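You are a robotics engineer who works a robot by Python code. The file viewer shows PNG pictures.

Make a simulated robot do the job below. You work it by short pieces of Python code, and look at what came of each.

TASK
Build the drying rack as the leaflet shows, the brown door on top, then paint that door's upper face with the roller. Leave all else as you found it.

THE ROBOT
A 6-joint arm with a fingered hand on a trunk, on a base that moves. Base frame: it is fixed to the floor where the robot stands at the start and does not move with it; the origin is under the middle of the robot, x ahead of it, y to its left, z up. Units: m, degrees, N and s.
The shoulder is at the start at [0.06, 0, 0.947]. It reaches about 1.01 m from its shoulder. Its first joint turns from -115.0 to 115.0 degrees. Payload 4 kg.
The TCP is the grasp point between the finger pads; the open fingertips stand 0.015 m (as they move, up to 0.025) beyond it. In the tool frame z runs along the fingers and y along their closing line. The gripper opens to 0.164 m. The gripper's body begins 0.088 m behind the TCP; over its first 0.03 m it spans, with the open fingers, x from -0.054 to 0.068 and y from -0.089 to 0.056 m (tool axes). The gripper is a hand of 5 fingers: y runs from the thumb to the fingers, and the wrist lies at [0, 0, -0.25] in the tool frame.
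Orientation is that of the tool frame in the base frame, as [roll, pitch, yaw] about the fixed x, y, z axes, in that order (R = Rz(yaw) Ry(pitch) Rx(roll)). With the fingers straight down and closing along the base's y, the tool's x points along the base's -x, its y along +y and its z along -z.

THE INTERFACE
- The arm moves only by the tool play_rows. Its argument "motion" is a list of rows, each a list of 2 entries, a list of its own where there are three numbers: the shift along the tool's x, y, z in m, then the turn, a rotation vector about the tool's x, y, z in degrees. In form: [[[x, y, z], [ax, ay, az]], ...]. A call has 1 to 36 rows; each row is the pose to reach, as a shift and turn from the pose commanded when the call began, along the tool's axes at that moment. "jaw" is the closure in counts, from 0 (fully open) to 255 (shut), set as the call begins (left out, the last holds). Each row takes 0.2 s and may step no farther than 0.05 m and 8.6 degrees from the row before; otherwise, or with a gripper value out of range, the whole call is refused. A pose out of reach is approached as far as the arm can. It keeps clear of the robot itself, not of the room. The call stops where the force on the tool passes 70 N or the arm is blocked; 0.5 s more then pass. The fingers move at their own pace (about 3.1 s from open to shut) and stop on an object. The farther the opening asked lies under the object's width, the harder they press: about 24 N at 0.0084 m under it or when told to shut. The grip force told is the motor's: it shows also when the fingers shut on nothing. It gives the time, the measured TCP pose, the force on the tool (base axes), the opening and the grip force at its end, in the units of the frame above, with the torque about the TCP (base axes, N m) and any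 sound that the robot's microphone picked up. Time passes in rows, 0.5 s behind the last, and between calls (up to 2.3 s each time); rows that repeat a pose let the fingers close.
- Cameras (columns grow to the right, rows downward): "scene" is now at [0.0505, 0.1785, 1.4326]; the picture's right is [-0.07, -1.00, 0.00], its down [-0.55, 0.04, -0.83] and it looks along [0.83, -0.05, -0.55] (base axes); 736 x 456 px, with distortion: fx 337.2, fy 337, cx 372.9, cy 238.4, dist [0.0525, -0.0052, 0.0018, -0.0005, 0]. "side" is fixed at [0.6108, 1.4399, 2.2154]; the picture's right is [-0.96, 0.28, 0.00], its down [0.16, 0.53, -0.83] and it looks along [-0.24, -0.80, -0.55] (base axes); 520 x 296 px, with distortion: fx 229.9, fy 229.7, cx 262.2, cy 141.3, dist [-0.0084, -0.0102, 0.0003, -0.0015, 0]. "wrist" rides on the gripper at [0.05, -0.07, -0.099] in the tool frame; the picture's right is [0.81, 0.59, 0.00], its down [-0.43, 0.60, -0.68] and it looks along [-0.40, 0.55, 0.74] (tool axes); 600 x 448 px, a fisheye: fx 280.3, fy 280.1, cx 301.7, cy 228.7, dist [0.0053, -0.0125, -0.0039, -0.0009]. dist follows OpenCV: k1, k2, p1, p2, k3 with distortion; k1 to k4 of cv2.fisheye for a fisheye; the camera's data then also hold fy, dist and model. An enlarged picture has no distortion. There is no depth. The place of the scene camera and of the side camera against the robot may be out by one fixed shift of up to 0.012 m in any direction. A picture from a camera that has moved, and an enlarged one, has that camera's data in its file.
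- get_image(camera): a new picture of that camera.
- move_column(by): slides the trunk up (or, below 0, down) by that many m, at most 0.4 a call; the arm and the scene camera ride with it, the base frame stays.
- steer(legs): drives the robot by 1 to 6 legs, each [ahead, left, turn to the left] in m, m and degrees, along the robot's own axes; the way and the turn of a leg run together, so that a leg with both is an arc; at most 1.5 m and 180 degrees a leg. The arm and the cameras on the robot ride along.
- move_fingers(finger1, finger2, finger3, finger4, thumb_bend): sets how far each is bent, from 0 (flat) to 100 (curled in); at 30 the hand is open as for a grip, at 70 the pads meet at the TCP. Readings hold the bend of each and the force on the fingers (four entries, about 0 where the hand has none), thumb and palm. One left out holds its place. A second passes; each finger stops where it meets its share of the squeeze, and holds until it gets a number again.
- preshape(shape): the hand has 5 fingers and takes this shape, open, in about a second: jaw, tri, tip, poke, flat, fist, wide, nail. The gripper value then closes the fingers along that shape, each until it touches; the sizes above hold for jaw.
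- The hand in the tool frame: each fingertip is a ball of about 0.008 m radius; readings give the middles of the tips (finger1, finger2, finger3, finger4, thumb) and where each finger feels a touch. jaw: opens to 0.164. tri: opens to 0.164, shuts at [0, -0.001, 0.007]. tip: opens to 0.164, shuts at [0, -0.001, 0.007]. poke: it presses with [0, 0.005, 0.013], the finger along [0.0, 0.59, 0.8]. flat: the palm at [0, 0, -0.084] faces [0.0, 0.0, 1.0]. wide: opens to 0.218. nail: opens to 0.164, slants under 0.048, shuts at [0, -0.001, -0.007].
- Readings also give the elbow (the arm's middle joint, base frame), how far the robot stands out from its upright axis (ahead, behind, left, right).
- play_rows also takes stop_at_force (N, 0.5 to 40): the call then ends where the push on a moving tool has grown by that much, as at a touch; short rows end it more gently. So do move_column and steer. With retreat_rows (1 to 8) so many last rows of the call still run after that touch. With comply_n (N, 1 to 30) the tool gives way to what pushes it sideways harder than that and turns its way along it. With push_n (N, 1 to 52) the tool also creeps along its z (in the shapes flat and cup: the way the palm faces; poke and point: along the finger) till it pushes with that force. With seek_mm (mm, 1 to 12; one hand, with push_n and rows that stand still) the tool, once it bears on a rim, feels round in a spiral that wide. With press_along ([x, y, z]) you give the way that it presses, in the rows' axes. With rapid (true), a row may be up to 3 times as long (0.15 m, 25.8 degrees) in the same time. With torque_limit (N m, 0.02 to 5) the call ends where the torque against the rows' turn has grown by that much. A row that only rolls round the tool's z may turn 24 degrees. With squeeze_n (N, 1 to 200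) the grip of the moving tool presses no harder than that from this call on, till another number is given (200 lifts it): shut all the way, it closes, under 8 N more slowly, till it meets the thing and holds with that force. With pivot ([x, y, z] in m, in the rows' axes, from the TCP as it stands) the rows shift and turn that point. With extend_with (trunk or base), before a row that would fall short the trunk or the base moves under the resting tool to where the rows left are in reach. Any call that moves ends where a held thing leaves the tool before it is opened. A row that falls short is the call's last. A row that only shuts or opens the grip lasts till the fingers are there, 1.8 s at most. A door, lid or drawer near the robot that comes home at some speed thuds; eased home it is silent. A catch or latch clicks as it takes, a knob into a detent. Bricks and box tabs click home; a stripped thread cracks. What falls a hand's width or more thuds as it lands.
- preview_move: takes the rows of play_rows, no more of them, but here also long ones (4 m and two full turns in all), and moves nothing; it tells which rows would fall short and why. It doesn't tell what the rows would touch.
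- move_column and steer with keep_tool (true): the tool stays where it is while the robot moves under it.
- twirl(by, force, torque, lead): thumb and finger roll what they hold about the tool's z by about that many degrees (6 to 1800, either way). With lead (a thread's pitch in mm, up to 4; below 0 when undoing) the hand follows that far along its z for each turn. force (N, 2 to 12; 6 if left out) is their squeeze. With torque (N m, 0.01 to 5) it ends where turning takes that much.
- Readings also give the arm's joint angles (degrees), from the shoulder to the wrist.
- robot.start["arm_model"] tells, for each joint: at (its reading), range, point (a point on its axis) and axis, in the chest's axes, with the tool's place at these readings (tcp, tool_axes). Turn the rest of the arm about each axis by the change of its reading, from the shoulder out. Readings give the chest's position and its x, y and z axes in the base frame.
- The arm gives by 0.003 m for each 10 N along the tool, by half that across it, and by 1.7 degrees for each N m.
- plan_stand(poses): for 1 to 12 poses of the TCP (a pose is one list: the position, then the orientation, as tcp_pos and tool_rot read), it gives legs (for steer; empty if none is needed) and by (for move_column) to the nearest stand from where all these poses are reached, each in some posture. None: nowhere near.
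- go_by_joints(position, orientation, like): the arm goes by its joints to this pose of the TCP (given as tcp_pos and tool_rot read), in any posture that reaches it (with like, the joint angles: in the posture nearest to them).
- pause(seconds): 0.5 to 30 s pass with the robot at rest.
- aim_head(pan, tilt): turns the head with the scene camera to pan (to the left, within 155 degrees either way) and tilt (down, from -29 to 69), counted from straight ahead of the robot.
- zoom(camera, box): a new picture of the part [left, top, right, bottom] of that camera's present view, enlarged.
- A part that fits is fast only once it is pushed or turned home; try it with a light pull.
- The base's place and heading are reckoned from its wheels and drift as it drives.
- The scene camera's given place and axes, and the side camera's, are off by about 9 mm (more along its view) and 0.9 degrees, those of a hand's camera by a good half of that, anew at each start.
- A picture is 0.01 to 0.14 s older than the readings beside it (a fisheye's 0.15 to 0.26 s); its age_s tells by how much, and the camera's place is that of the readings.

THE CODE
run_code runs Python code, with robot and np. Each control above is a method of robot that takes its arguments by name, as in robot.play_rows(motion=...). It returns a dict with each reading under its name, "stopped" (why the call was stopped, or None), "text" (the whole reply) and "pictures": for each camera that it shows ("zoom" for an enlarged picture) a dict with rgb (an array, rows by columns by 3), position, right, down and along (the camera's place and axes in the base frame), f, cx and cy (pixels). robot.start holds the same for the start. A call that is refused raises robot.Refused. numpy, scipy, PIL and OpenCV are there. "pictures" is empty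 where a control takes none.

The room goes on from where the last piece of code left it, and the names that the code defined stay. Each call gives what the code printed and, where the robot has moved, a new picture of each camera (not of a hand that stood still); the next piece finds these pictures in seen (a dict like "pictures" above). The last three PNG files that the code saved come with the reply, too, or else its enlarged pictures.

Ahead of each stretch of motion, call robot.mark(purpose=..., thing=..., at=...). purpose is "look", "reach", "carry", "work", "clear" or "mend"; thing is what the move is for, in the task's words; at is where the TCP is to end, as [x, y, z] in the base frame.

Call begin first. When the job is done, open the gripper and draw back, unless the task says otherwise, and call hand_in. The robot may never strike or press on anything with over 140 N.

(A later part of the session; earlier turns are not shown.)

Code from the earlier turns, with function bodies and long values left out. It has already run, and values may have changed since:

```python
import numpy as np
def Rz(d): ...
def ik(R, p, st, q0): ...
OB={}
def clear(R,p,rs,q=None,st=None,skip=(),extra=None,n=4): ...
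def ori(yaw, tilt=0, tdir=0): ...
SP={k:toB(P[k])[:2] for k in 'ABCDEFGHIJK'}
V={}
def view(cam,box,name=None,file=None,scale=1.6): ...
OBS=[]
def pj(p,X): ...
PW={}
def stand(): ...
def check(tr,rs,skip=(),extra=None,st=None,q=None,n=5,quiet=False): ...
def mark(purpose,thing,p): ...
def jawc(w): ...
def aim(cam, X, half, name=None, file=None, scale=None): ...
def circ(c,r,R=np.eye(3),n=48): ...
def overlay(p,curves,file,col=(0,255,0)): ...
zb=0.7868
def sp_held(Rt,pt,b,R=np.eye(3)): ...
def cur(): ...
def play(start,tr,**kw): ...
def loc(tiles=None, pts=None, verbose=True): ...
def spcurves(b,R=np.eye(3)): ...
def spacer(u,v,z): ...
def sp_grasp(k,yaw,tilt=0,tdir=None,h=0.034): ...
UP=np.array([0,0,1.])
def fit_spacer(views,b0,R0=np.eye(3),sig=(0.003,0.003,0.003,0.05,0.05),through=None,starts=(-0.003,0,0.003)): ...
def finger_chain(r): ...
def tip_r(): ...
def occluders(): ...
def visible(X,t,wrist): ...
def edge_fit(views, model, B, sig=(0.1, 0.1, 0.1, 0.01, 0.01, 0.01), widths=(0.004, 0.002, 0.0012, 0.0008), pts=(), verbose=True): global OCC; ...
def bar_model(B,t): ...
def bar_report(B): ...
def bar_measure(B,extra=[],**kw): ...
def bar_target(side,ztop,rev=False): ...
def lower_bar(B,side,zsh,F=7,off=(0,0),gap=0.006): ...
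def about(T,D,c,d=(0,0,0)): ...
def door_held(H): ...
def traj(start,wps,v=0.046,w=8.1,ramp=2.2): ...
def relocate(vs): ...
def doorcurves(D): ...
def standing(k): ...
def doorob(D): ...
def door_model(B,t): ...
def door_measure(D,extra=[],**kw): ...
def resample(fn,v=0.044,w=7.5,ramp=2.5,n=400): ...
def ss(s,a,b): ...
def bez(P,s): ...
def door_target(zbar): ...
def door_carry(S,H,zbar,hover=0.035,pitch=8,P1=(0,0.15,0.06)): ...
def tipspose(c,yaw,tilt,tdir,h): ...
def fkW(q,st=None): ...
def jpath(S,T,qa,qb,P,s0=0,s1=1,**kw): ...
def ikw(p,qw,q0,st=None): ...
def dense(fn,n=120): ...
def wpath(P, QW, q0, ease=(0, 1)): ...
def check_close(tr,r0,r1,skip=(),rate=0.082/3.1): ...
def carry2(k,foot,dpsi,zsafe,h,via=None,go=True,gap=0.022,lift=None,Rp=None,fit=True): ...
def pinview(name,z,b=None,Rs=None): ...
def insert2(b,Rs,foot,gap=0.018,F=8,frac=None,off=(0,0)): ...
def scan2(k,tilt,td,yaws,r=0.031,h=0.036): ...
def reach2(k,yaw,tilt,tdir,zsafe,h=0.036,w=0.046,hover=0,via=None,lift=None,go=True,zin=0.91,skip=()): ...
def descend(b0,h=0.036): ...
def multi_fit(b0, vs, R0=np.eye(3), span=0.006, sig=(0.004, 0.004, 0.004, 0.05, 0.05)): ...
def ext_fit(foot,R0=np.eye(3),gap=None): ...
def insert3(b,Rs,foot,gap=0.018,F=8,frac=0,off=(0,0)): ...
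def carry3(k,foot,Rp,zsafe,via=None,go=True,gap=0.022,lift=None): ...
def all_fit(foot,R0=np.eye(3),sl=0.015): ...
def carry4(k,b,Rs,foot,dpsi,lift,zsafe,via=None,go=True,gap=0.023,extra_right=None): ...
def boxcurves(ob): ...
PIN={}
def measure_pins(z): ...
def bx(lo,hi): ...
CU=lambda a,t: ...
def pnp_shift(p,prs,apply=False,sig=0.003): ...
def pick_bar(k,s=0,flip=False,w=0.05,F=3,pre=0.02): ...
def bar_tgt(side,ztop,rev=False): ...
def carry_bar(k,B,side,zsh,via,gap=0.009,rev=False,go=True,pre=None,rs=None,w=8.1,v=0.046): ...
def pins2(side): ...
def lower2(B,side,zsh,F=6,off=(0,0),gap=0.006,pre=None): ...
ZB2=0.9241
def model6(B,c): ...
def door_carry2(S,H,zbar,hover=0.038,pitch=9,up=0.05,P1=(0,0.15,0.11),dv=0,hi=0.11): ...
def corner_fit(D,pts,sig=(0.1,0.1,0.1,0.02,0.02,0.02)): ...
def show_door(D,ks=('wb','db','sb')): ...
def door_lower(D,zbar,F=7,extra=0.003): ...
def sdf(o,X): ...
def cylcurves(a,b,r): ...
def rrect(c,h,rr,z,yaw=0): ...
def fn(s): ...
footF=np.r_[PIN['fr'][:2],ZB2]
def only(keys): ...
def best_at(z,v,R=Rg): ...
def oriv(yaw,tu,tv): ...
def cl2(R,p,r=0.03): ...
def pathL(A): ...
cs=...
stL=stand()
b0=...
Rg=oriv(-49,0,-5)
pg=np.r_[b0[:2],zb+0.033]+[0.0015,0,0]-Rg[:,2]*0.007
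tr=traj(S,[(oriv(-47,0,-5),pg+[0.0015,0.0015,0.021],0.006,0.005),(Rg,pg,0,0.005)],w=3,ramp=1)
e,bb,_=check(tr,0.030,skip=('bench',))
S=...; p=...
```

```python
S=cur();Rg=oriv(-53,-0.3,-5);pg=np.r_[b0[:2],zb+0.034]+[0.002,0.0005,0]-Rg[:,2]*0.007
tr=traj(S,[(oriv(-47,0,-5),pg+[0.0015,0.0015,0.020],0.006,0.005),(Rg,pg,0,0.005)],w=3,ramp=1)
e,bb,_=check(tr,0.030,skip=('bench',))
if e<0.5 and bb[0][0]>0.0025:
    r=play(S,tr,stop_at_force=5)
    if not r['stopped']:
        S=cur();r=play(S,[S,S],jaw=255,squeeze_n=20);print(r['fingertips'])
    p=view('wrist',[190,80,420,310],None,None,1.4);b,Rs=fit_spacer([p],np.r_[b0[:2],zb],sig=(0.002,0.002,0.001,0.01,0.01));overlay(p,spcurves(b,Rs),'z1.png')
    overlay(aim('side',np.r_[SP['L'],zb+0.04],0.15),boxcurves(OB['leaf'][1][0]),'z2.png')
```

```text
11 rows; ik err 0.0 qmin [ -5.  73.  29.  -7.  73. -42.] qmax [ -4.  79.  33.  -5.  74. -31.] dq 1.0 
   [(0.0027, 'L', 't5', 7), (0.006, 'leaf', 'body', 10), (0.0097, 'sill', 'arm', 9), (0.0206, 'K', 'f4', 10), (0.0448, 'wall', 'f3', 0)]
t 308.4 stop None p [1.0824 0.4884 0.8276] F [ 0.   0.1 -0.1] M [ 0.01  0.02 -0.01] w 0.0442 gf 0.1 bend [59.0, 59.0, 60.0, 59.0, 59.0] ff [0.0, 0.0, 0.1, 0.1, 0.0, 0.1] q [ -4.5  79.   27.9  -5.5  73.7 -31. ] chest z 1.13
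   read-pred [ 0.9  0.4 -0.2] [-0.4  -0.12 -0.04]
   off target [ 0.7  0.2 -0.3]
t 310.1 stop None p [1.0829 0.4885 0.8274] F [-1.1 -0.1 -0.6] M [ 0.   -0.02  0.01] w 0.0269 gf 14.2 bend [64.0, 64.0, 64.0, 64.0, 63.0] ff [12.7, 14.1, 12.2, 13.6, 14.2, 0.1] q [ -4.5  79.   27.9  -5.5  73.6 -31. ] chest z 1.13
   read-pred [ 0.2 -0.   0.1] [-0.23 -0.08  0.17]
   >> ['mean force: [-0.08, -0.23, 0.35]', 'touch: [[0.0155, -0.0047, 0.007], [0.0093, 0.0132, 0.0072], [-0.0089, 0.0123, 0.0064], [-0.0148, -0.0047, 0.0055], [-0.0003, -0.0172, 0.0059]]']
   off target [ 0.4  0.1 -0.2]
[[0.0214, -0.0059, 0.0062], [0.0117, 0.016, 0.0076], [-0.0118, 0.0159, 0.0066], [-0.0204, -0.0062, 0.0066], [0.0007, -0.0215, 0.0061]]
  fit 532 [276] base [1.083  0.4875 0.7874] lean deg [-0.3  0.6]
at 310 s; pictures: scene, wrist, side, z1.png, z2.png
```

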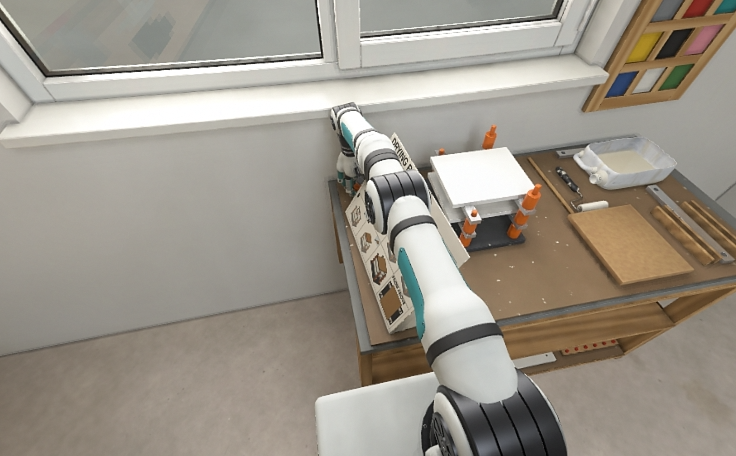

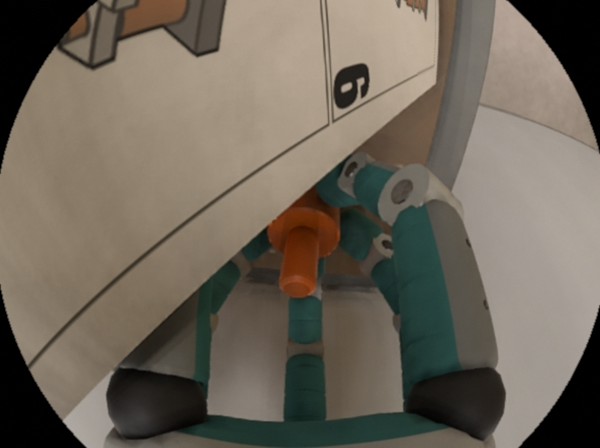

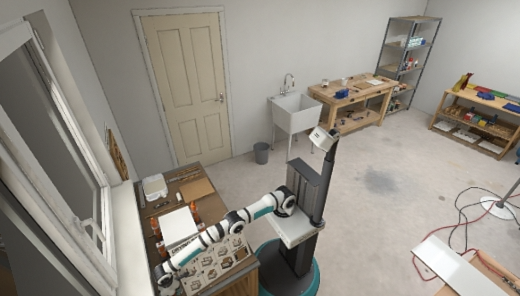

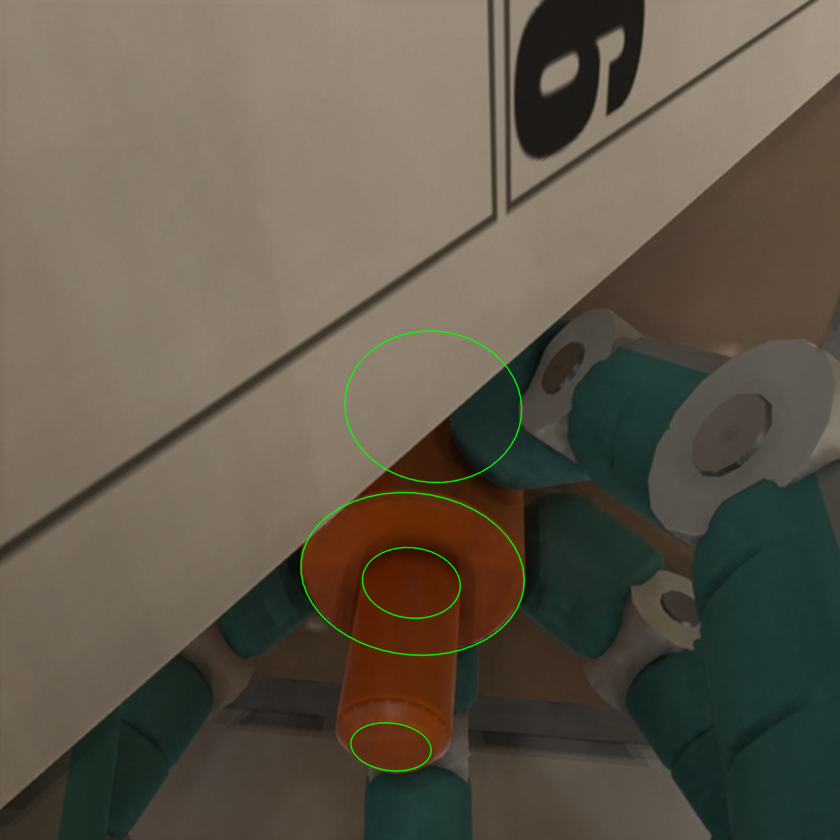

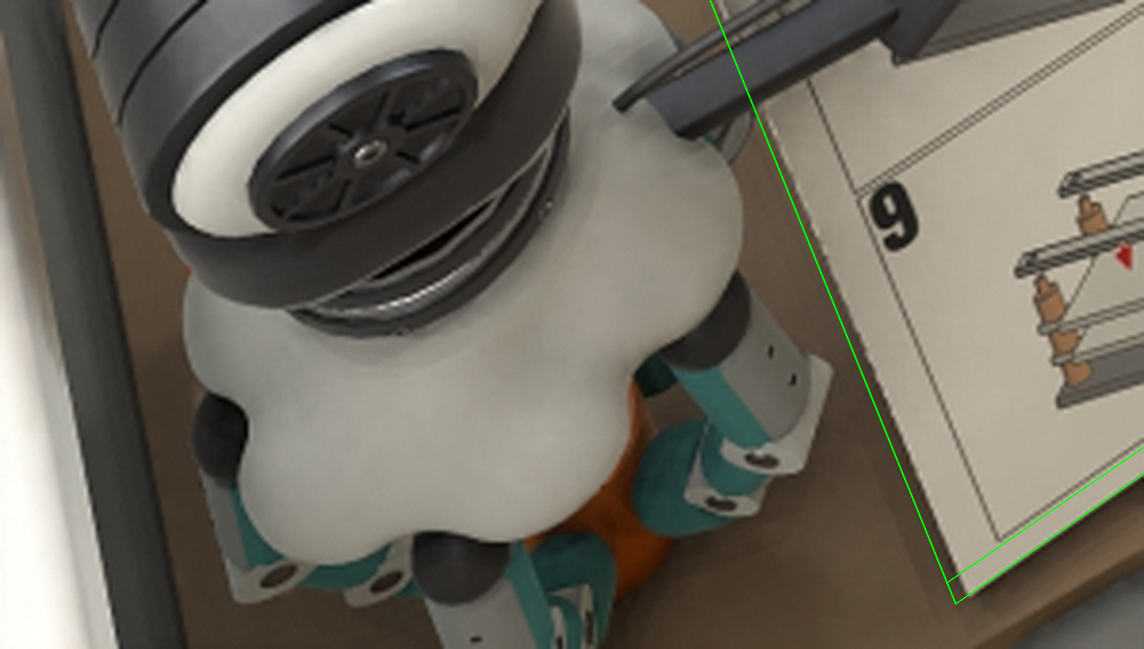

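```python
HG=0.0335
S=cur();foot=np.r_[PIN['nl'][:2],ZB2];bb0=np.r_[S[1][:2]+S[0][:2,2]*0.007,zb]
hb=(bb0-S[1])@S[0];ex=sp_held(*S,bb0);Rp=Rz(17)@S[0];hov=foot+UP*0.023-Rp@hb
w=[(oriv(-46,0,-5),S[1]+[0.002,0.002,0.022],0.01,0.02),(oriv(-38,3,-6),[1.088,0.504,0.884],0.012,0.03),(oriv(-36,4,-6),[1.062,0.532,0.95],0.04),(Rp,[1.0,0.50,1.125],0.07),(Rp,[0.86,0.30,1.125],0.08),(Rp,np.r_[hov[:2],1.02],0.03),(Rp,hov,0,0.03)]
tr=traj(S,w);ob=OB.pop('L')
e,bb,_=check(tr,0.022,extra=ex,skip=('bench',))
if e<0.5 and bb[0][0]>0.005:
    SP.pop('L');mark('carry','spacer',hov-UP*0.023);r=play(S,tr);loc()
    if not r['stopped']: b,Rs=all_fit(foot)
else: OB['L']=ob
```

```text
22 rows; ik err 0.1 qmin [ -8.  17.  28.  -7.  51. -74.] qmax [ 23.  79. 104.  -5.  81. -32.] dq 8.0 
   [(0.0085, 'leaf', 'body', 0), (0.0087, 'sill', 'arm', 0), (0.0102, 'nl2', 'held', 21), (0.023, 'bl2', 'held', 21), (0.0248, 'door2', 'held', 21)]
t 315.7 stop None p [0.8189 0.2289 0.9878] F [ 0.5 -0.  -0.5] M [0.01 0.02 0.01] w 0.0267 gf 14.0 bend [64.0, 64.0, 65.0, 64.0, 63.0] ff [15.9, 15.9, 14.3, 18.1, 18.9, 0.0] q [ 22.8  22.3 103.4  -5.   51.4 -73.9] chest z 1.1297
   read-pred [0.8 0.1 1.1] [ 0.28  0.12 -0.07]
   >> ['touch: [[0.0158, -0.0055, 0.0072], [0.0097, 0.0122, 0.0073], [-0.0084, 0.0117, 0.0067], [-0.0153, -0.0059, 0.0061], [-0.0013, -0.0164, 0.0054]]']
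   off target [0.4 0.2 0.2]
   loc 9 specks rms 0.54 delta [-0.2  1.2 -0.6] [ 0.05  0.14 -0.09] sd [0.6 0.4 0.6] p [0.8187 0.2301 0.9872]
  fit 631 [163, 41, 126] base [0.818  0.2286 0.9479] lean deg [-0.8  0.2]
  tips-foot [-0.3  0.8 23.2] fit-foot [-0.6  0.4 23.8]
at 316 s; pictures: scene, wrist, side, z1.png, z2.png, z3.png
```

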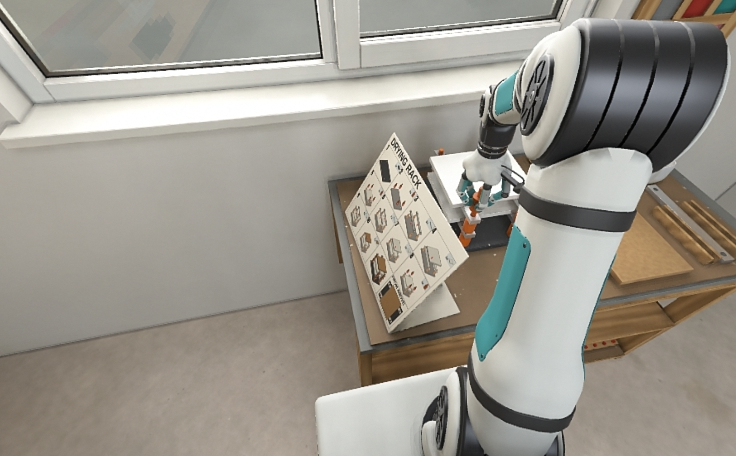

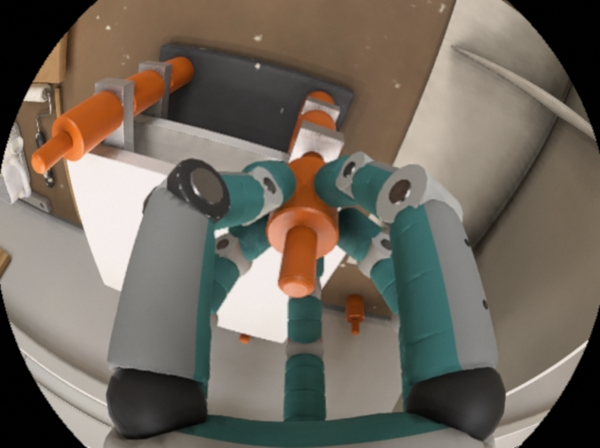

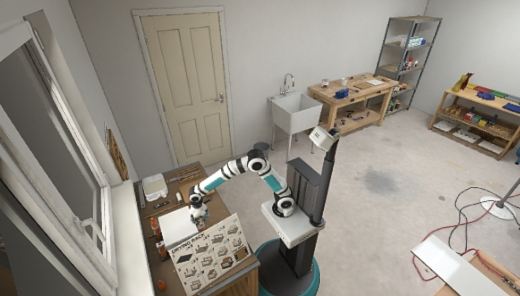

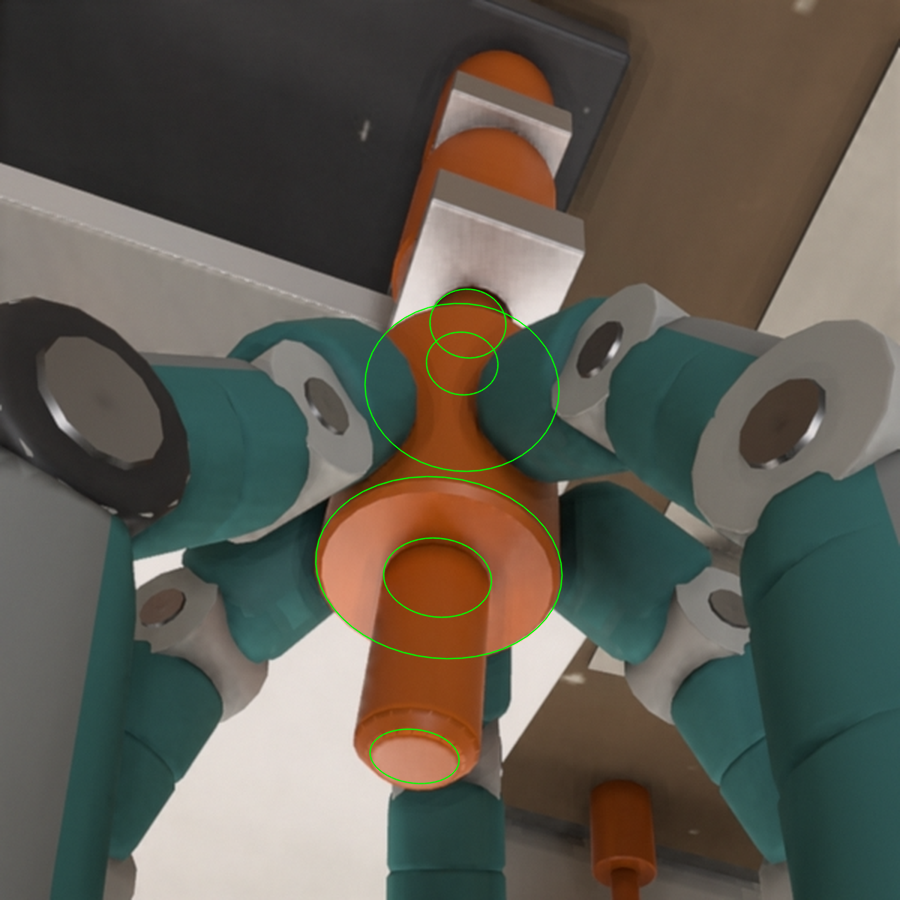

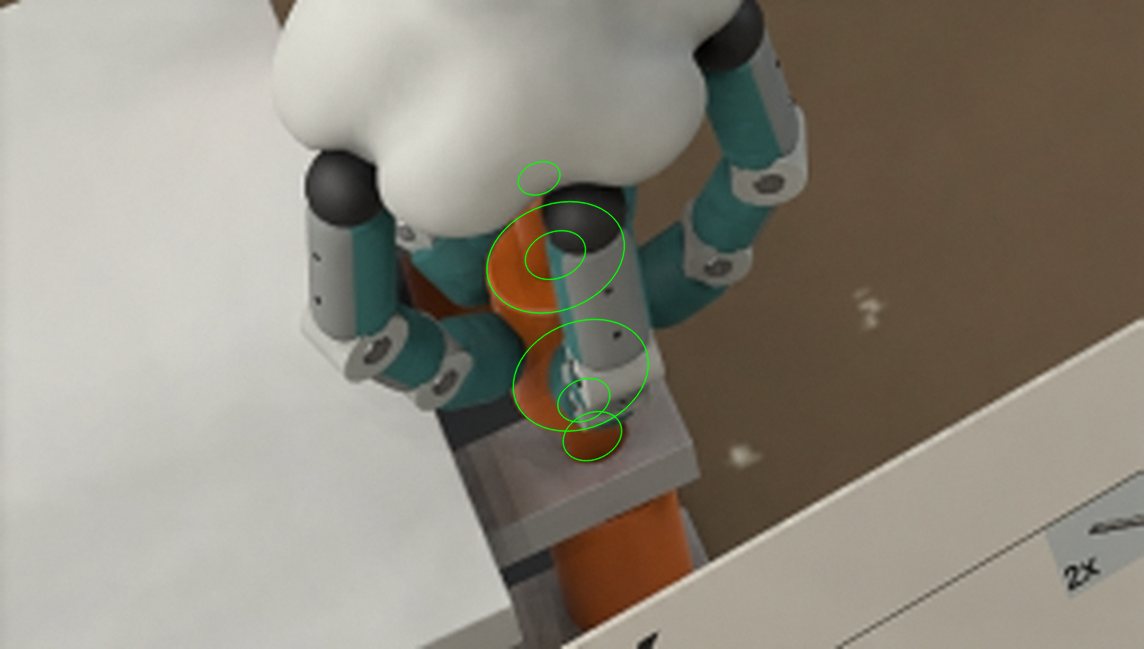

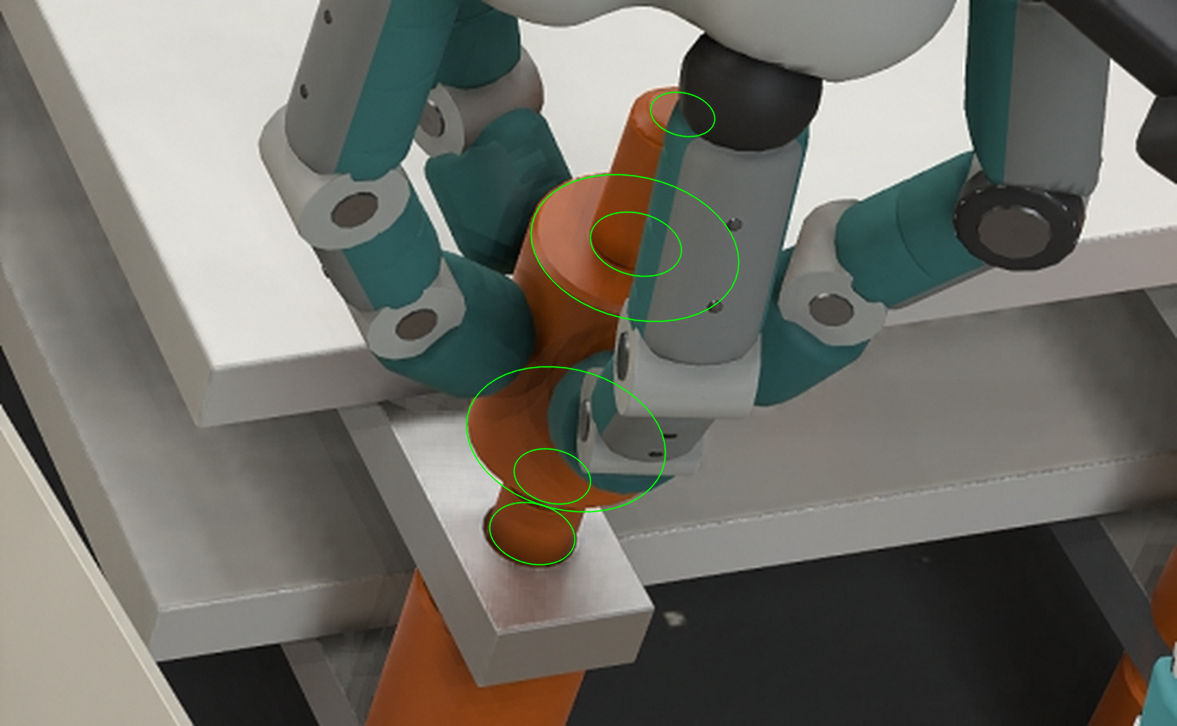

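```python
insert3(b,Rs,foot)
X=foot+UP*0.03;cs=spcurves(foot)
overlay(aim('side',X,0.15),cs,'z2.png')
p=view('scene',[335,125,475,340],'leaf3',None,1.0)
# rectify the leaflet
c,Rl,hl=OB['leaf'][1][0][1:]
G=np.array([[c+Rl[:,0]*hl[0]*(1-2*i/1199)+Rl[:,1]*hl[1]*(-1+2*j/859)+Rl[:,2]*0.003 for i in range(1200)] for j in range(860)])
uv=pj(p,G.reshape(-1,3)).reshape(860,1200,2).astype(np.float32)
import cv2
from PIL import Image
Image.fromarray(cv2.remap(p['rgb'],uv[...,0],uv[...,1],cv2.INTER_CUBIC)).save('z3.png')
```

```text
t 318.3 stop stopped in row 10: the force on the tool changed by as much as was asked; the commanded pose now lies on the row's line, as far along as the tool got p [0.8185 0.2287 0.9655] F [-0.4  0.2  1.8] M [-0.03  0.02  0.02] w 0.0267 gf 19.4 bend [64.0, 64.0, 65.0, 64.0, 63.0] ff [17.9, 17.7, 16.1, 19.9, 22.0, 0.0] q [ 22.9  24.3 104.1  -5.2  48.7 -73.6] chest z 1.1296
   >> ['touch: [[0.0151, -0.005, 0.0073], [0.0093, 0.0123, 0.0072], [-0.0091, 0.0122, 0.0061], [-0.0155, -0.0066, 0.0057], [-0.0007, -0.0167, 0.006]]', "stopped in row 10: the force on the tool changed by as much as was asked; the commanded pose now lies on the row's line, as far along as the tool got"]
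   off target [-0.9 -1.   6.1]
   loc 6 specks rms 0.43 delta [ 0.1  0.5 -0.5] [-0.05 -0.   -0.06] sd [0.5 0.3 0.6] p [0.8186 0.2292 0.965 ]
   above seat mm [-0.8 -0.5  1.6]
at 318 s; pictures: scene, wrist, side, z2.png, z3.png
```

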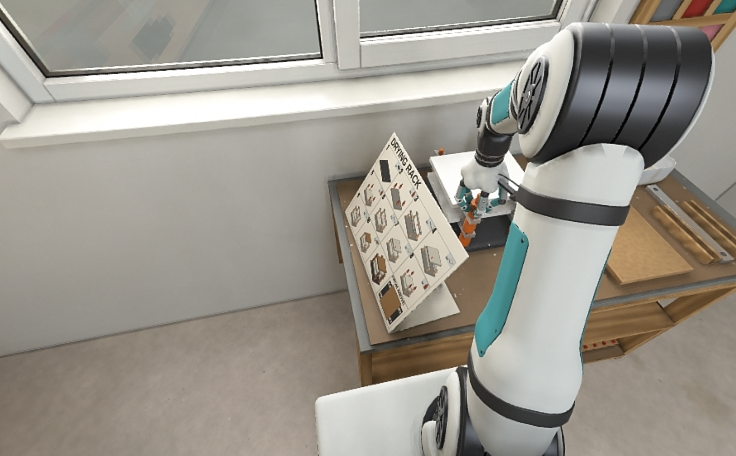

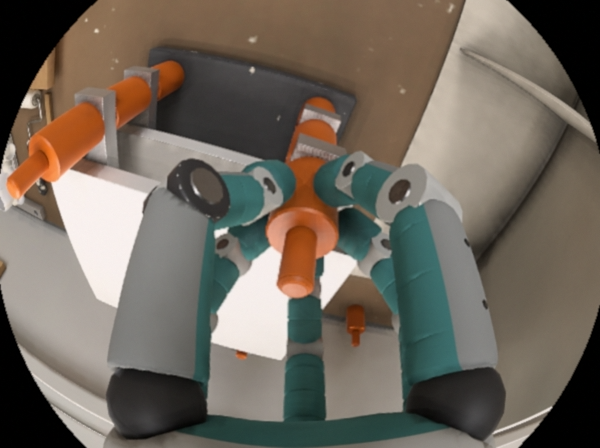

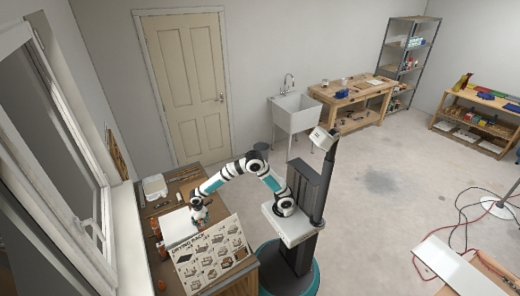

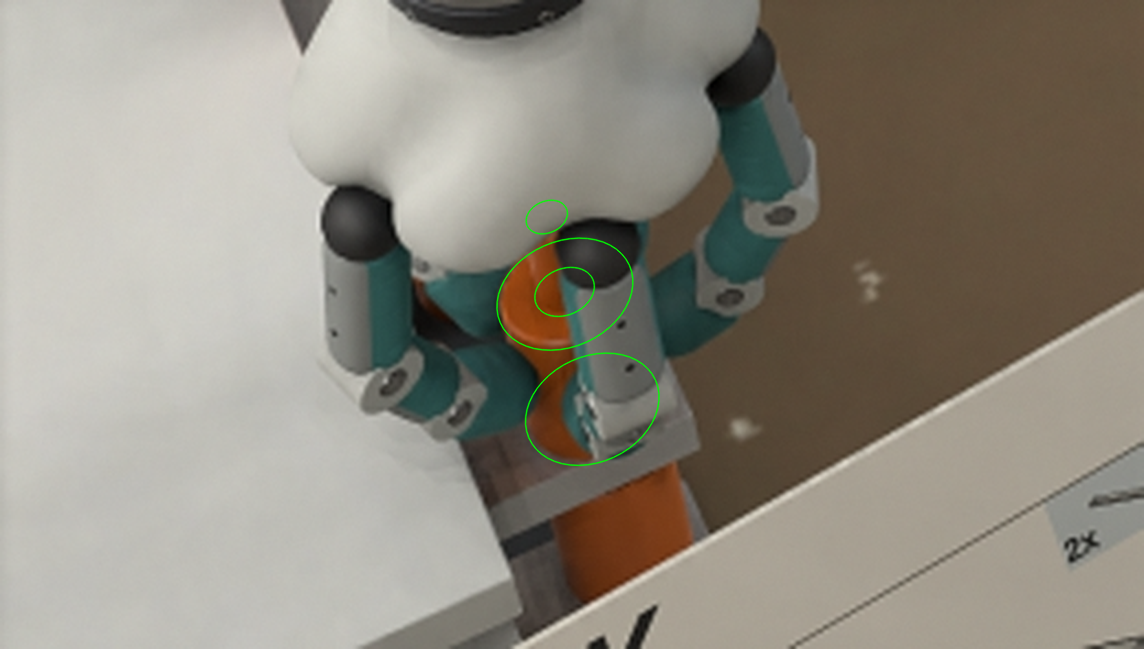

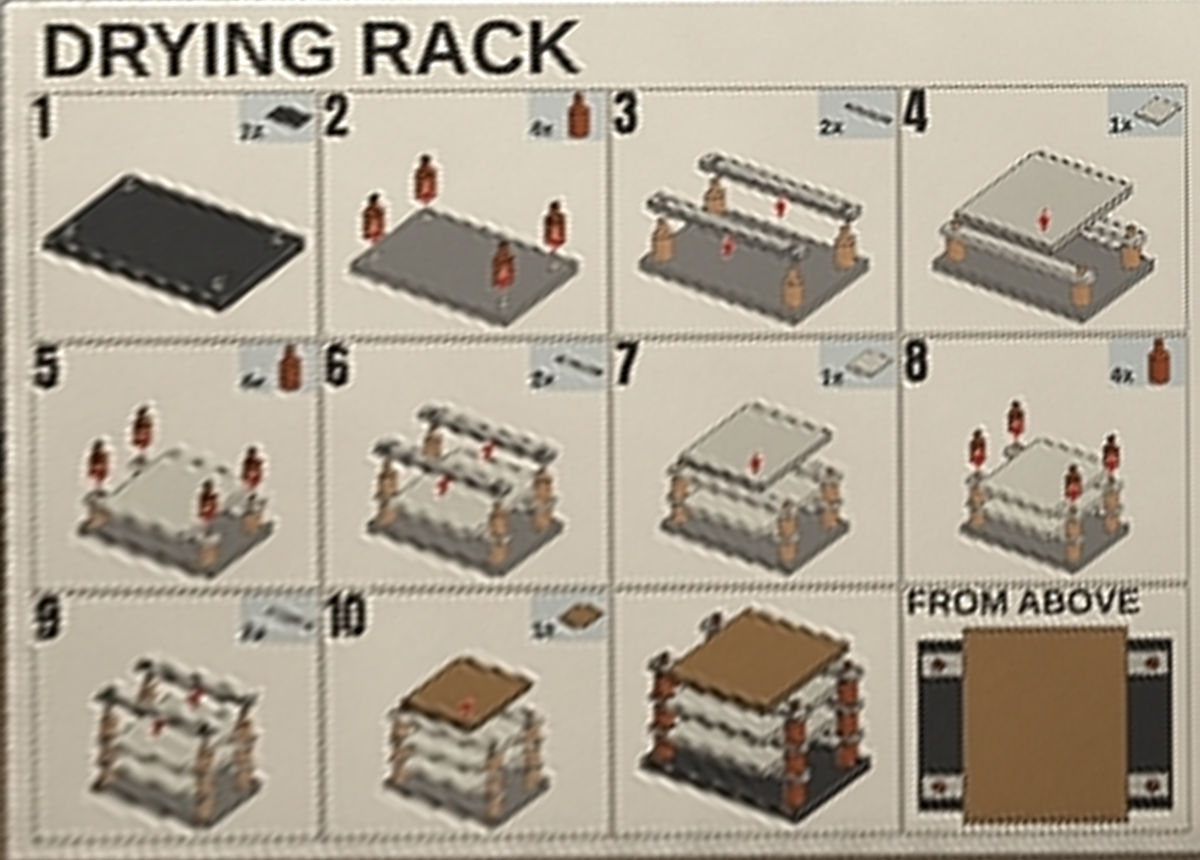

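```python
OB['nl3']=spacer(foot[0],foot[1],ZB2);OB['K']=spacer(SP['K'][0],SP['K'][1],zb)
sk=only(['leaf','sill','wall','K'])
qK=np.array([-3,75,39,-14,53,-48.])
def cl2(R,p,r=0.031):
    q,e=ik(R,p,stL,qK);c=clear(R,p,r,q,stL,skip=sk)
    return min(x[0]+(0.006 if x[1]=='K' else 0) for x in c)-e*0.01,c[:3],q
for t in (14,15,16,17,18):
    o=[]
    for td in (-30,-35,-40,-45,-50):
        for yaw in (-44,-38,-32,-26):
            Rg,pg=sp_grasp('K',yaw,t,td,0.033);q,e=ik(Rg,pg,stL,qK);c=clear(Rg,pg,0.031,q,stL,skip=sk+('K',));o.append((c[0][0],t,td,yaw,c[:3],q.round(0)))
    o.sort(key=lambda x:-x[0]);print(o[0])
Rg,pg=sp_grasp('K',-36,16,-40,0.033)
Ah=(oriv(-36,10,-9),np.array([1.01,0.51,1.12]))
hv=pg+UP*0.042-Rg[:,2]*0.025*[1,1,0]
trK=traj(Ah,[(ori(-36,19,-45),[1.075,0.485,0.95],0.05),(ori(-36,18,-42),hv+[-0.008,0.015,0.016],0.015,0.03),(ori(-36,17,-40),hv,0,0.02)])
q=ik(*Ah,stL,qK)[0]
for T in [Ah]+trK+[(Rg,pg+UP*0.02-Rg[:,2]*0.008*[1,1,0]),(Rg,pg)]:
    q,e=ik(*T,stL,q);print(T[1].round(3),q.round(0),round(e,2),clear(*T,0.031,q,stL,skip=('bench',))[:3])
```

```text
(0.0103, 14, -35, -38, [(0.0103, 'sill', 'body'), (0.0112, 'wall', 'f3'), (0.0142, 'leaf', 'arm')], array([  0.,  76.,  34.,  -9.,  58., -48.]))
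(0.0129, 15, -35, -32, [(0.0129, 'leaf', 'arm'), (0.0135, 'sill', 'body'), (0.0138, 'wall', 'f3')], array([  0.,  75.,  37., -10.,  56., -54.]))
(0.0135, 16, -40, -32, [(0.0135, 'sill', 'body'), (0.0137, 'wall', 'f3'), (0.0168, 'leaf', 'body')], array([ -0.,  75.,  37., -12.,  56., -52.]))
(0.0153, 17, -40, -26, [(0.0153, 'leaf', 'body'), (0.0165, 'sill', 'body'), (0.0167, 'wall', 'f3')], array([ -1.,  74.,  39., -13.,  55., -57.]))
(0.0155, 18, -45, -26, [(0.0155, 'sill', 'body'), (0.0164, 'wall', 'f3'), (0.019, 'leaf', 'body')], array([ -1.,  75.,  38., -16.,  56., -55.]))
[1.01 0.51 1.12] [ -9.  35.  65. -11.  71. -43.] 0.0 [(0.0891, 'sill', 'f3'), (0.0993, 'leaf', 'f5'), (0.1282, 'wall', 'f3')]
[1.013 0.509 1.112] [ -9.  36.  65. -11.  71. -43.] 0.0 [(0.0824, 'sill', 'f3'), (0.093, 'leaf', 'f5'), (0.1252, 'wall', 'f3')]
[1.023 0.505 1.087] [ -8.  38.  66. -12.  68. -42.] 0.0 [(0.0654, 'sill', 'f3'), (0.0762, 'leaf', 'f5'), (0.1161, 'wall', 'f3')]
[1.037 0.5   1.049] [ -8.  41.  66. -14.  64. -41.] 0.0 [(0.0423, 'sill', 'f3'), (0.0515, 'leaf', 'f5'), (0.1022, 'wall', 'f3')]
[1.052 0.494 1.01 ] [ -8.  45.  65. -15.  60. -40.] 0.0 [(0.026, 'leaf', 'f5'), (0.0269, 'sill', 'f3'), (0.0879, 'wall', 'f3')]
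[1.067 0.487 0.973] [ -7.  50.  63. -17.  57. -39.] 0.0 [(0.0045, 'leaf', 'f5'), (0.0246, 'sill', 'f3'), (0.0738, 'wall', 'f3')]
[1.08  0.477 0.944] [ -7.  54.  60. -18.  56. -39.] 0.0 [(-0.0044, 'leaf', 'f5'), (0.0255, 'sill', 'body'), (0.0607, 'wall', 'f3')]
[1.092 0.462 0.922] [ -5.  57.  57. -17.  55. -40.] 0.0 [(0.0053, 'leaf', 'f5'), (0.0187, 'sill', 'body'), (0.0488, 'wall', 'f3')]
[1.103 0.447 0.903] [ -4.  61.  53. -16.  55. -42.] 0.0 [(-0.0135, 'leaf', 'cam'), (0.0175, 'sill', 'body'), (0.0368, 'K', 't4')]
[1.112 0.436 0.889] [ -3.  64.  49. -15.  55. -44.] 0.0 [(-0.0208, 'leaf', 'cam'), (0.0195, 'sill', 'body'), (0.0227, 'K', 't4')]
[1.117 0.427 0.879] [ -2.  66.  46. -15.  55. -45.] 0.0 [(-0.0177, 'leaf', 'cam'), (0.0129, 'K', 't4'), (0.0224, 'sill', 'body')]
[1.121 0.42  0.871] [ -1.  68.  44. -14.  56. -46.] 0.0 [(-0.0073, 'leaf', 'cam'), (0.0103, 'K', 't4'), (0.018, 'sill', 'body')]
[1.122 0.417 0.869] [ -1.  69.  43. -13.  56. -47.] 0.0 [(-0.0035, 'leaf', 'cam'), (0.0109, 'K', 't4'), (0.0166, 'sill', 'body')]
[1.126 0.414 0.847] [ -0.  73.  39. -12.  57. -48.] 0.0 [(0.0075, 'K', 't1'), (0.0109, 'sill', 'body'), (0.0111, 'leaf', 'cam')]
[1.128 0.413 0.827] [ -0.  75.  37. -12.  56. -48.] 0.0 [(0.0054, 'K', 't1'), (0.0124, 'wall', 'f3'), (0.0135, 'sill', 'body')]
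at 318 s; pictures: none, as the robot has not moved
```

```python
for yaw in (-100,44):
    print(yaw)
    Rg,pg=sp_grasp('K',yaw,17,-41,0.033);qK=ik(Rg,pg,stL,[0,75,37,-12,56,-84-yaw])[0]
    hv=pg+UP*0.042-Rg[:,2]*0.02*[1,1,0]
    Ah=(oriv(yaw-5,10,-9),np.array([1.01,0.52,1.12]))
    trK=traj(Ah,[(ori(yaw-8,19,-42),[1.075,0.51,0.955],0.04),(ori(yaw-8,19,-38),[1.112,0.475,0.905],0.025,0.035),(ori(yaw-4,18,-40),hv+[-0.001,0.012,0.012],0.01,0.03),(Rg,hv,0,0.02)])
    q=ik(*Ah,stL,qK)[0]
    for T in [Ah]+trK+[(Rg,pg+UP*0.02-Rg[:,2]*0.008*[1,1,0]),(Rg,pg)]:
        q,e=ik(*T,stL,q);print(T[1].round(3),q.round(0),round(e,2),clear(*T,0.031,q,stL,skip=('bench',))[:3])
```

```text
-100
[1.01 0.52 1.12] [ -9.  36.  65. -11.  72.  27.] 0.0 [(0.0895, 'sill', 'f2'), (0.1063, 'leaf', 'f4'), (0.1292, 'wall', 'f2')]
[1.013 0.519 1.112] [ -9.  36.  65. -11.  71.  27.] 0.0 [(0.0827, 'sill', 'f2'), (0.1007, 'leaf', 'f4'), (0.126, 'wall', 'f2')]
[1.023 0.518 1.086] [ -9.  38.  65. -12.  68.  29.] 0.0 [(0.0652, 'sill', 'f2'), (0.086, 'leaf', 'f4'), (0.1164, 'wall', 'f2')]
[1.038 0.516 1.048] [ -9.  42.  65. -14.  64.  31.] 0.0 [(0.0416, 'sill', 'f2'), (0.0638, 'leaf', 'f4'), (0.1017, 'wall', 'f2')]
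[1.054 0.513 1.009] [ -9.  46.  64. -15.  60.  33.] 0.0 [(0.0257, 'sill', 'f2'), (0.041, 'leaf', 'f4'), (0.0867, 'wall', 'f2')]
[1.068 0.51  0.973] [ -9.  50.  62. -17.  57.  35.] 0.0 [(0.0228, 'leaf', 'f4'), (0.0234, 'sill', 'f2'), (0.0726, 'wall', 'f2')]
[1.083 0.502 0.946] [ -8.  54.  59. -17.  55.  35.] 0.0 [(0.0116, 'leaf', 'f4'), (0.0243, 'sill', 'f2'), (0.0586, 'wall', 'f2')]
[1.098 0.488 0.924] [ -7.  58.  55. -17.  55.  33.] 0.0 [(0.0135, 'leaf', 'f4'), (0.0142, 'sill', 'body'), (0.0438, 'wall', 'f2')]
[1.109 0.474 0.908] [ -6.  61.  52. -16.  54.  31.] 0.0 [(0.0128, 'sill', 'body'), (0.0189, 'leaf', 'f5'), (0.0325, 'wall', 'f2')]
[1.116 0.456 0.895] [ -4.  64.  49. -15.  55.  28.] 0.0 [(0.0136, 'sill', 'body'), (0.0154, 'leaf', 'f5'), (0.026, 'wall', 'f2')]
[1.12  0.438 0.886] [ -3.  66.  47. -15.  55.  25.] 0.0 [(0.0123, 'leaf', 'body'), (0.0173, 'K', 't4'), (0.0178, 'sill', 'body')]
[1.122 0.427 0.878] [ -2.  67.  45. -14.  56.  22.] 0.0 [(0.0128, 'leaf', 'body'), (0.0133, 'K', 't4'), (0.0186, 'sill', 'body')]
[1.123 0.42  0.871] [ -1.  69.  43. -14.  56.  18.] 0.0 [(0.0115, 'K', 't3'), (0.0147, 'leaf', 'body'), (0.0161, 'sill', 'body')]
[1.123 0.417 0.869] [ -1.  69.  42. -14.  56.  17.] 0.0 [(0.0116, 'K', 't3'), (0.0151, 'leaf', 'body'), (0.0151, 'sill', 'body')]
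[1.126 0.415 0.847] [ -1.  72.  40. -14.  56.  17.] 0.0 [(0.0055, 'leaf', 'cam'), (0.0075, 'K', 't5'), (0.013, 'sill', 'body')]
[1.127 0.413 0.827] [ -1.  75.  38. -14.  55.  17.] 0.0 [(-0.0031, 'leaf', 'cam'), (0.0055, 'K', 't5'), (0.0157, 'wall', 'f2')]
44
[1.01 0.52 1.12] [  -9.   36.   65.  -11.   72. -117.] 0.0 [(0.0895, 'sill', 'f4'), (0.1063, 'leaf', 'f1'), (0.1292, 'wall', 'f4')]
[1.013 0.519 1.112] [  -9.   36.   65.  -11.   71. -117.] 0.0 [(0.0827, 'sill', 'f4'), (0.1007, 'leaf', 'f1'), (0.126, 'wall', 'f4')]
[1.023 0.518 1.086] [  -9.   38.   65.  -12.   68. -115.] 0.0 [(0.0652, 'sill', 'f4'), (0.086, 'leaf', 'f1'), (0.1164, 'wall', 'f4')]
[1.038 0.516 1.048] [  -9.   42.   65.  -14.   64. -113.] 0.0 [(0.0416, 'sill', 'f4'), (0.0638, 'leaf', 'f1'), (0.1017, 'wall', 'f4')]
[1.054 0.513 1.009] [  -9.   46.   64.  -15.   60. -111.] 0.0 [(0.0257, 'sill', 'f4'), (0.041, 'leaf', 'f1'), (0.0867, 'wall', 'f4')]
[1.068 0.51  0.973] [  -9.   50.   62.  -17.   57. -109.] 0.0 [(0.0228, 'leaf', 'f1'), (0.0234, 'sill', 'f4'), (0.0726, 'wall', 'f4')]
[1.083 0.502 0.946] [  -8.   54.   59.  -17.   55. -109.] 0.0 [(0.0116, 'leaf', 'f1'), (0.0243, 'sill', 'f4'), (0.0586, 'wall', 'f4')]
[1.098 0.488 0.924] [  -7.   58.   55.  -17.   55. -111.] 0.0 [(0.0135, 'leaf', 'f1'), (0.0142, 'sill', 'body'), (0.0438, 'wall', 'f4')]
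[1.109 0.474 0.908] [  -6.   61.   52.  -16.   54. -113.] 0.0 [(0.0128, 'sill', 'body'), (0.0189, 'leaf', 'f2'), (0.0325, 'wall', 'f4')]
[1.116 0.456 0.895] [  -4.   64.   49.  -15.   55. -116.] 0.0 [(0.0136, 'sill', 'body'), (0.0154, 'leaf', 'f2'), (0.026, 'wall', 'f4')]
[1.12  0.438 0.886] [  -3.   66.   46.  -15.   55. -119.] 0.0 [(0.0123, 'leaf', 'body'), (0.0173, 'K', 't1'), (0.0178, 'sill', 'body')]
[1.122 0.427 0.878] [  -2.   67.   45.  -14.   56. -122.] 0.0 [(0.0128, 'leaf', 'body'), (0.0133, 'K', 't1'), (0.0186, 'sill', 'body')]
[1.123 0.42  0.871] [  -1.   69.   43.  -14.   56. -126.] 0.0 [(0.0115, 'K', 't5'), (0.0147, 'leaf', 'body'), (0.0161, 'sill', 'body')]
[1.123 0.417 0.869] [  -1.   69.   42.  -14.   56. -127.] 0.0 [(0.0116, 'K', 't5'), (0.0151, 'leaf', 'body'), (0.0151, 'sill', 'body')]
[1.126 0.415 0.847] [  -1.   72.   40.  -14.   56. -127.] 0.0 [(0.0075, 'K', 't2'), (0.013, 'sill', 'body'), (0.0174, 'wall', 'f4')]
[1.127 0.413 0.827] [  -1.   75.   38.  -14.   55. -127.] 0.0 [(0.0055, 'K', 't2'), (0.0157, 'wall', 'f4'), (0.0158, 'sill', 'body')]
at 318 s; pictures: none, as the robot has not moved
```

```python
yaw=44;Rg,pg=sp_grasp('K',yaw,17,-41,0.033);hv=pg+UP*0.042-Rg[:,2]*0.02*[1,1,0]
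S=cur()
w=[(None,S[1]+[0,0.003,0.07],0.02),(oriv(-8,6,-7),[0.86,0.29,1.11],0.07),(oriv(34,10,-9),[1.0,0.51,1.115],0.07),(ori(yaw-8,19,-42),[1.075,0.513,0.955],0.04),(ori(yaw-8,19,-38),[1.112,0.475,0.905],0.025,0.035),(ori(yaw-4,18,-40),hv+[-0.001,0.012,0.012],0.01,0.03),(Rg,hv,0,0.02)]
tr=traj(S,w);e,bb,_=check(tr,0.031,skip=('nl3','bench'));print(min(clear(*T,0.031,skip=only(['nl3']))[0] for T in tr))
if e<0.5 and bb[0][0]>0.006:
    mark('clear','spacer',S[1]+UP*0.07);r=play(S,[S],jaw=jawc(0.046))
    if max(r['finger forces'])<1.5:
        mark('reach','spacer',pg);r=play(S,tr)
        p=view('wrist',[190,80,420,310],None,None,1.4)
        b0,_=fit_spacer([p],np.r_[SP['K'],zb],sig=(0.003,0.003,0.001,0.003,0.003));print('wrist-model',(b0-np.r_[SP['K'],zb])*1000)
        overlay(p,spcurves(b0),'z1.png');overlay(aim('side',np.r_[SP['K'],zb+0.1],0.22),spcurves(b0)+boxcurves(OB['leaf'][1][0]),'z2.png')
```

```text
24 rows; ik err 0.0 qmin [  -9.   15.   42.  -17.   50. -127.] qmax [ 23.  69. 104.  -5.  68. -74.] dq 6.0 
   [(0.0101, 'leaf', 'f1', 17), (0.0115, 'K', 't5', 22), (0.0129, 'sill', 'body', 19), (0.0196, 'door2', 't3', 0), (0.0201, 'wall', 'f4', 22)]
(0.006, 'nl3', 't5')
t 319.7 stop None p [0.8188 0.2288 0.9651] F [ 0.1 -0.8 -0.3] M [ 0.03  0.01 -0.01] w 0.0473 gf 0.0 bend [59.0, 59.0, 58.0, 59.0, 58.0] ff [0.0, 0.1, 0.1, 0.1, 0.0, 0.1] q [ 22.9  24.3 104.2  -5.2  48.6 -73.7] chest z 1.1297
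   read-pred [ 0.9  0.6 -0.7] [-0.07 -0.04 -0.02]
   >> ['mean force: [0.27, 0.26, 0.86]']
   off target [ 0.3  0.  -0.3]
t 325.0 stop None p [1.1227 0.4172 0.8692] F [-0.1 -0.5 -0.1] M [-0.01  0.    0.  ] w 0.0476 gf 0.1 bend [59.0, 59.0, 58.0, 59.0, 58.0] ff [0.1, 0.0, 0.0, 0.0, 0.0, 0.0] q [  -1.    68.5   43.1  -13.5   56.2 -126.8] chest z 1.1312
   read-pred [-0.9  1.6  0.6] [ 0.03 -0.    0.02]
   off target [-0.3  0.6  0.3]
  fit 498 [231] base [1.1301 0.4108 0.7878] lean deg [-0.1 -0.2]
wrist-model [ 1.0824 -0.7937  0.8449]
at 325 s; pictures: scene, wrist, side, z1.png, z2.png
```

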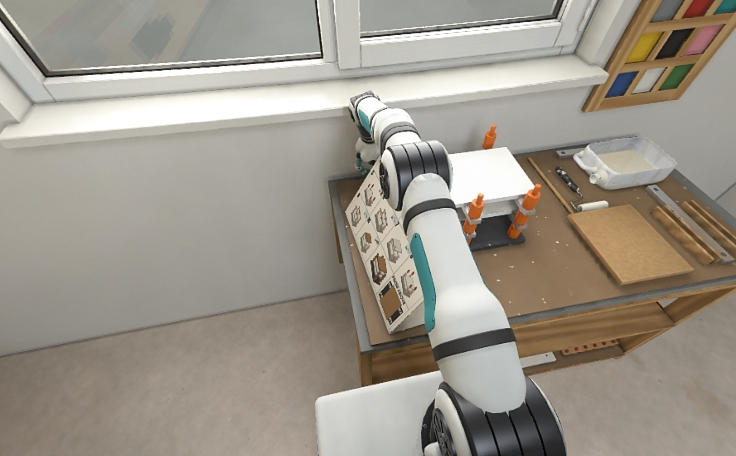

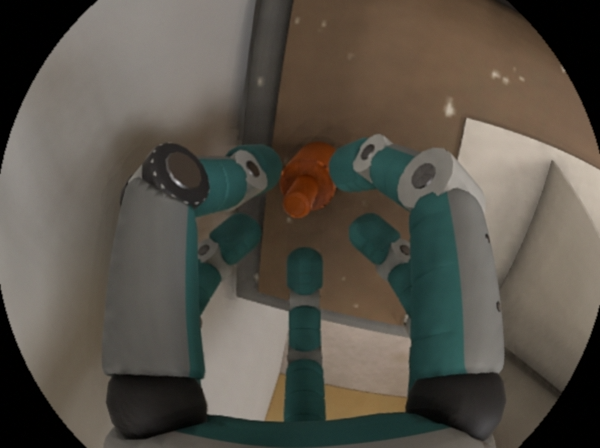

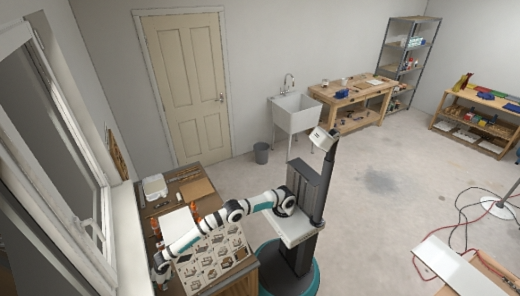

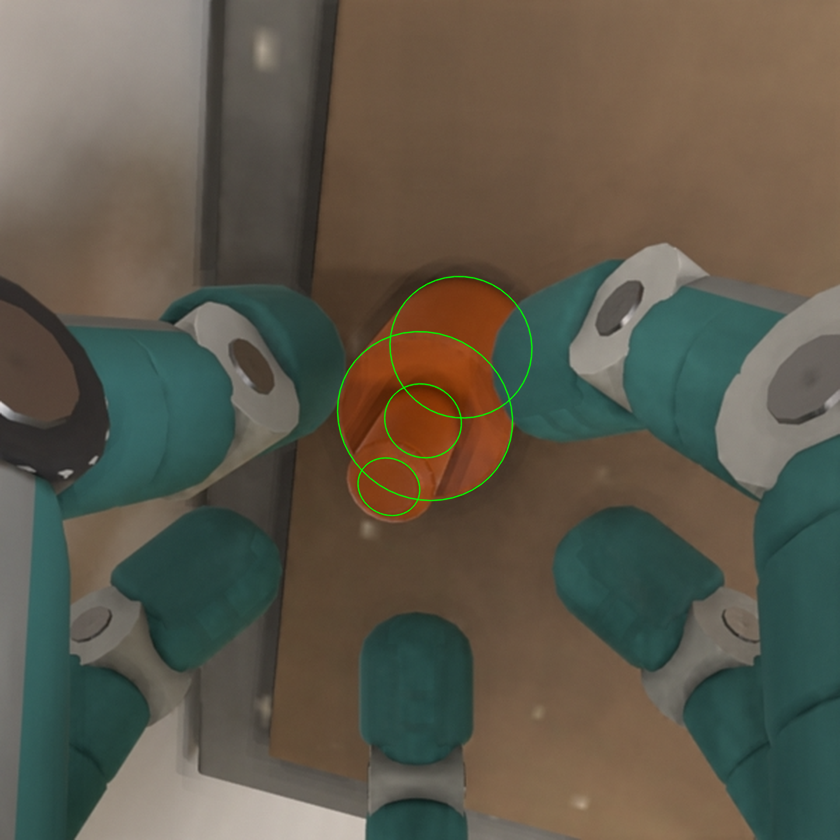

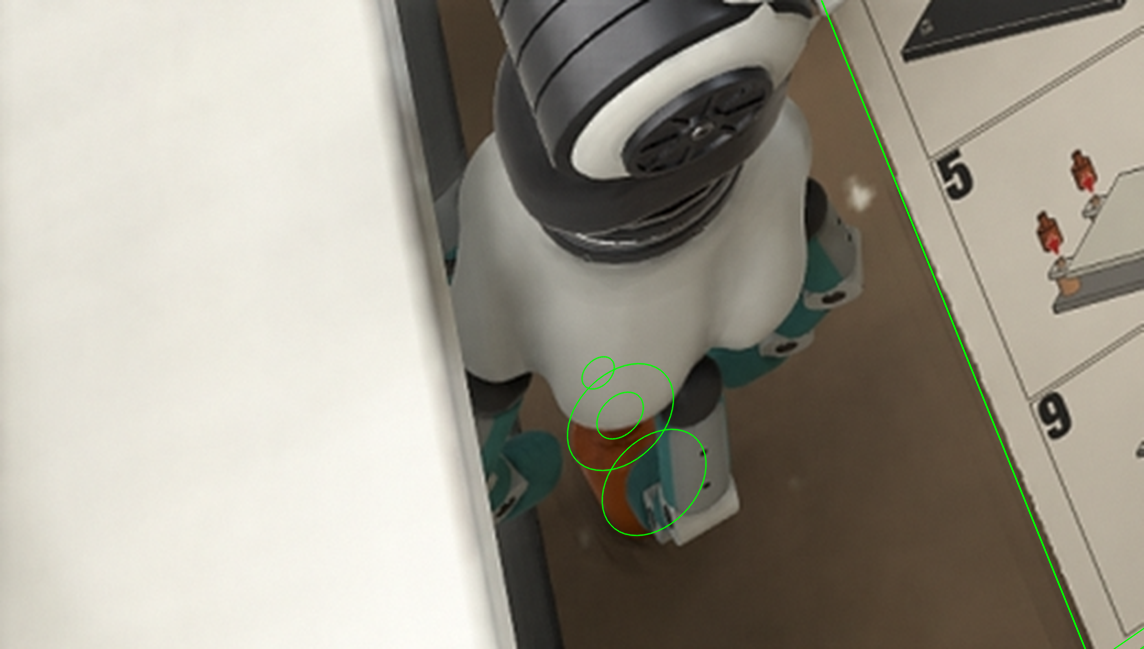

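```python
b0[2]=zb
descend(b0,0.032)
S=cur();r=play(S,[S,S],jaw=255,squeeze_n=20);print(r['fingertips'])
p=view('wrist',[190,80,420,310],None,None,1.4);b,Rs=fit_spacer([p],b0,sig=(0.002,0.002,0.001,0.02,0.02));overlay(p,spcurves(b,Rs),'z1.png')
```

```text
t 326.2 stop None p [1.1288 0.4119 0.8256] F [0.5 0.4 0.4] M [-0.01 -0.01  0.01] w 0.0476 gf 0.0 bend [59.0, 59.0, 58.0, 59.0, 58.0] ff [0.0, 0.1, 0.0, 0.1, 0.1, 0.1] q [  -0.5   74.8   37.6  -13.6   55.2 -127. ] chest z 1.1312
   read-pred [ 0.7 -0.4 -0.2] [ 0.02 -0.02  0.02]
   off target [ 0.3 -0.1 -0.2]
t 328.1 stop None p [1.129  0.4118 0.8254] F [-0.2 -0.5 -0.3] M [ 0.01 -0.    0.01] w 0.0295 gf 20.1 bend [65.0, 65.0, 64.0, 64.0, 62.0] ff [17.2, 17.0, 17.9, 18.1, 17.9, 0.0] q [  -0.5   74.8   37.6  -13.5   55.2 -127. ] chest z 1.1312
   read-pred [ 0.3 -0.3  0.1] [ 0.   -0.    0.02]
   >> ['mean force: [-0.44, 0.21, 0.19]', 'touch: [[0.0138, -0.0053, 0.0064], [0.0091, 0.0125, 0.0069], [-0.0097, 0.0129, 0.0066], [-0.0169, -0.0056, 0.0054], [-0.001, -0.0163, 0.0042]]']
   off target [ 0.2 -0.1 -0.1]
[[0.0175, -0.0058, 0.0058], [0.0124, 0.0164, 0.0054], [-0.0115, 0.0172, 0.006], [-0.0209, -0.0062, 0.0063], [0.0, -0.0217, 0.0064]]
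  fit 557 [277] base [1.1336 0.4093 0.7887] lean deg [-2.7  3.6]
at 328 s; pictures: scene, wrist, side, z1.png
```

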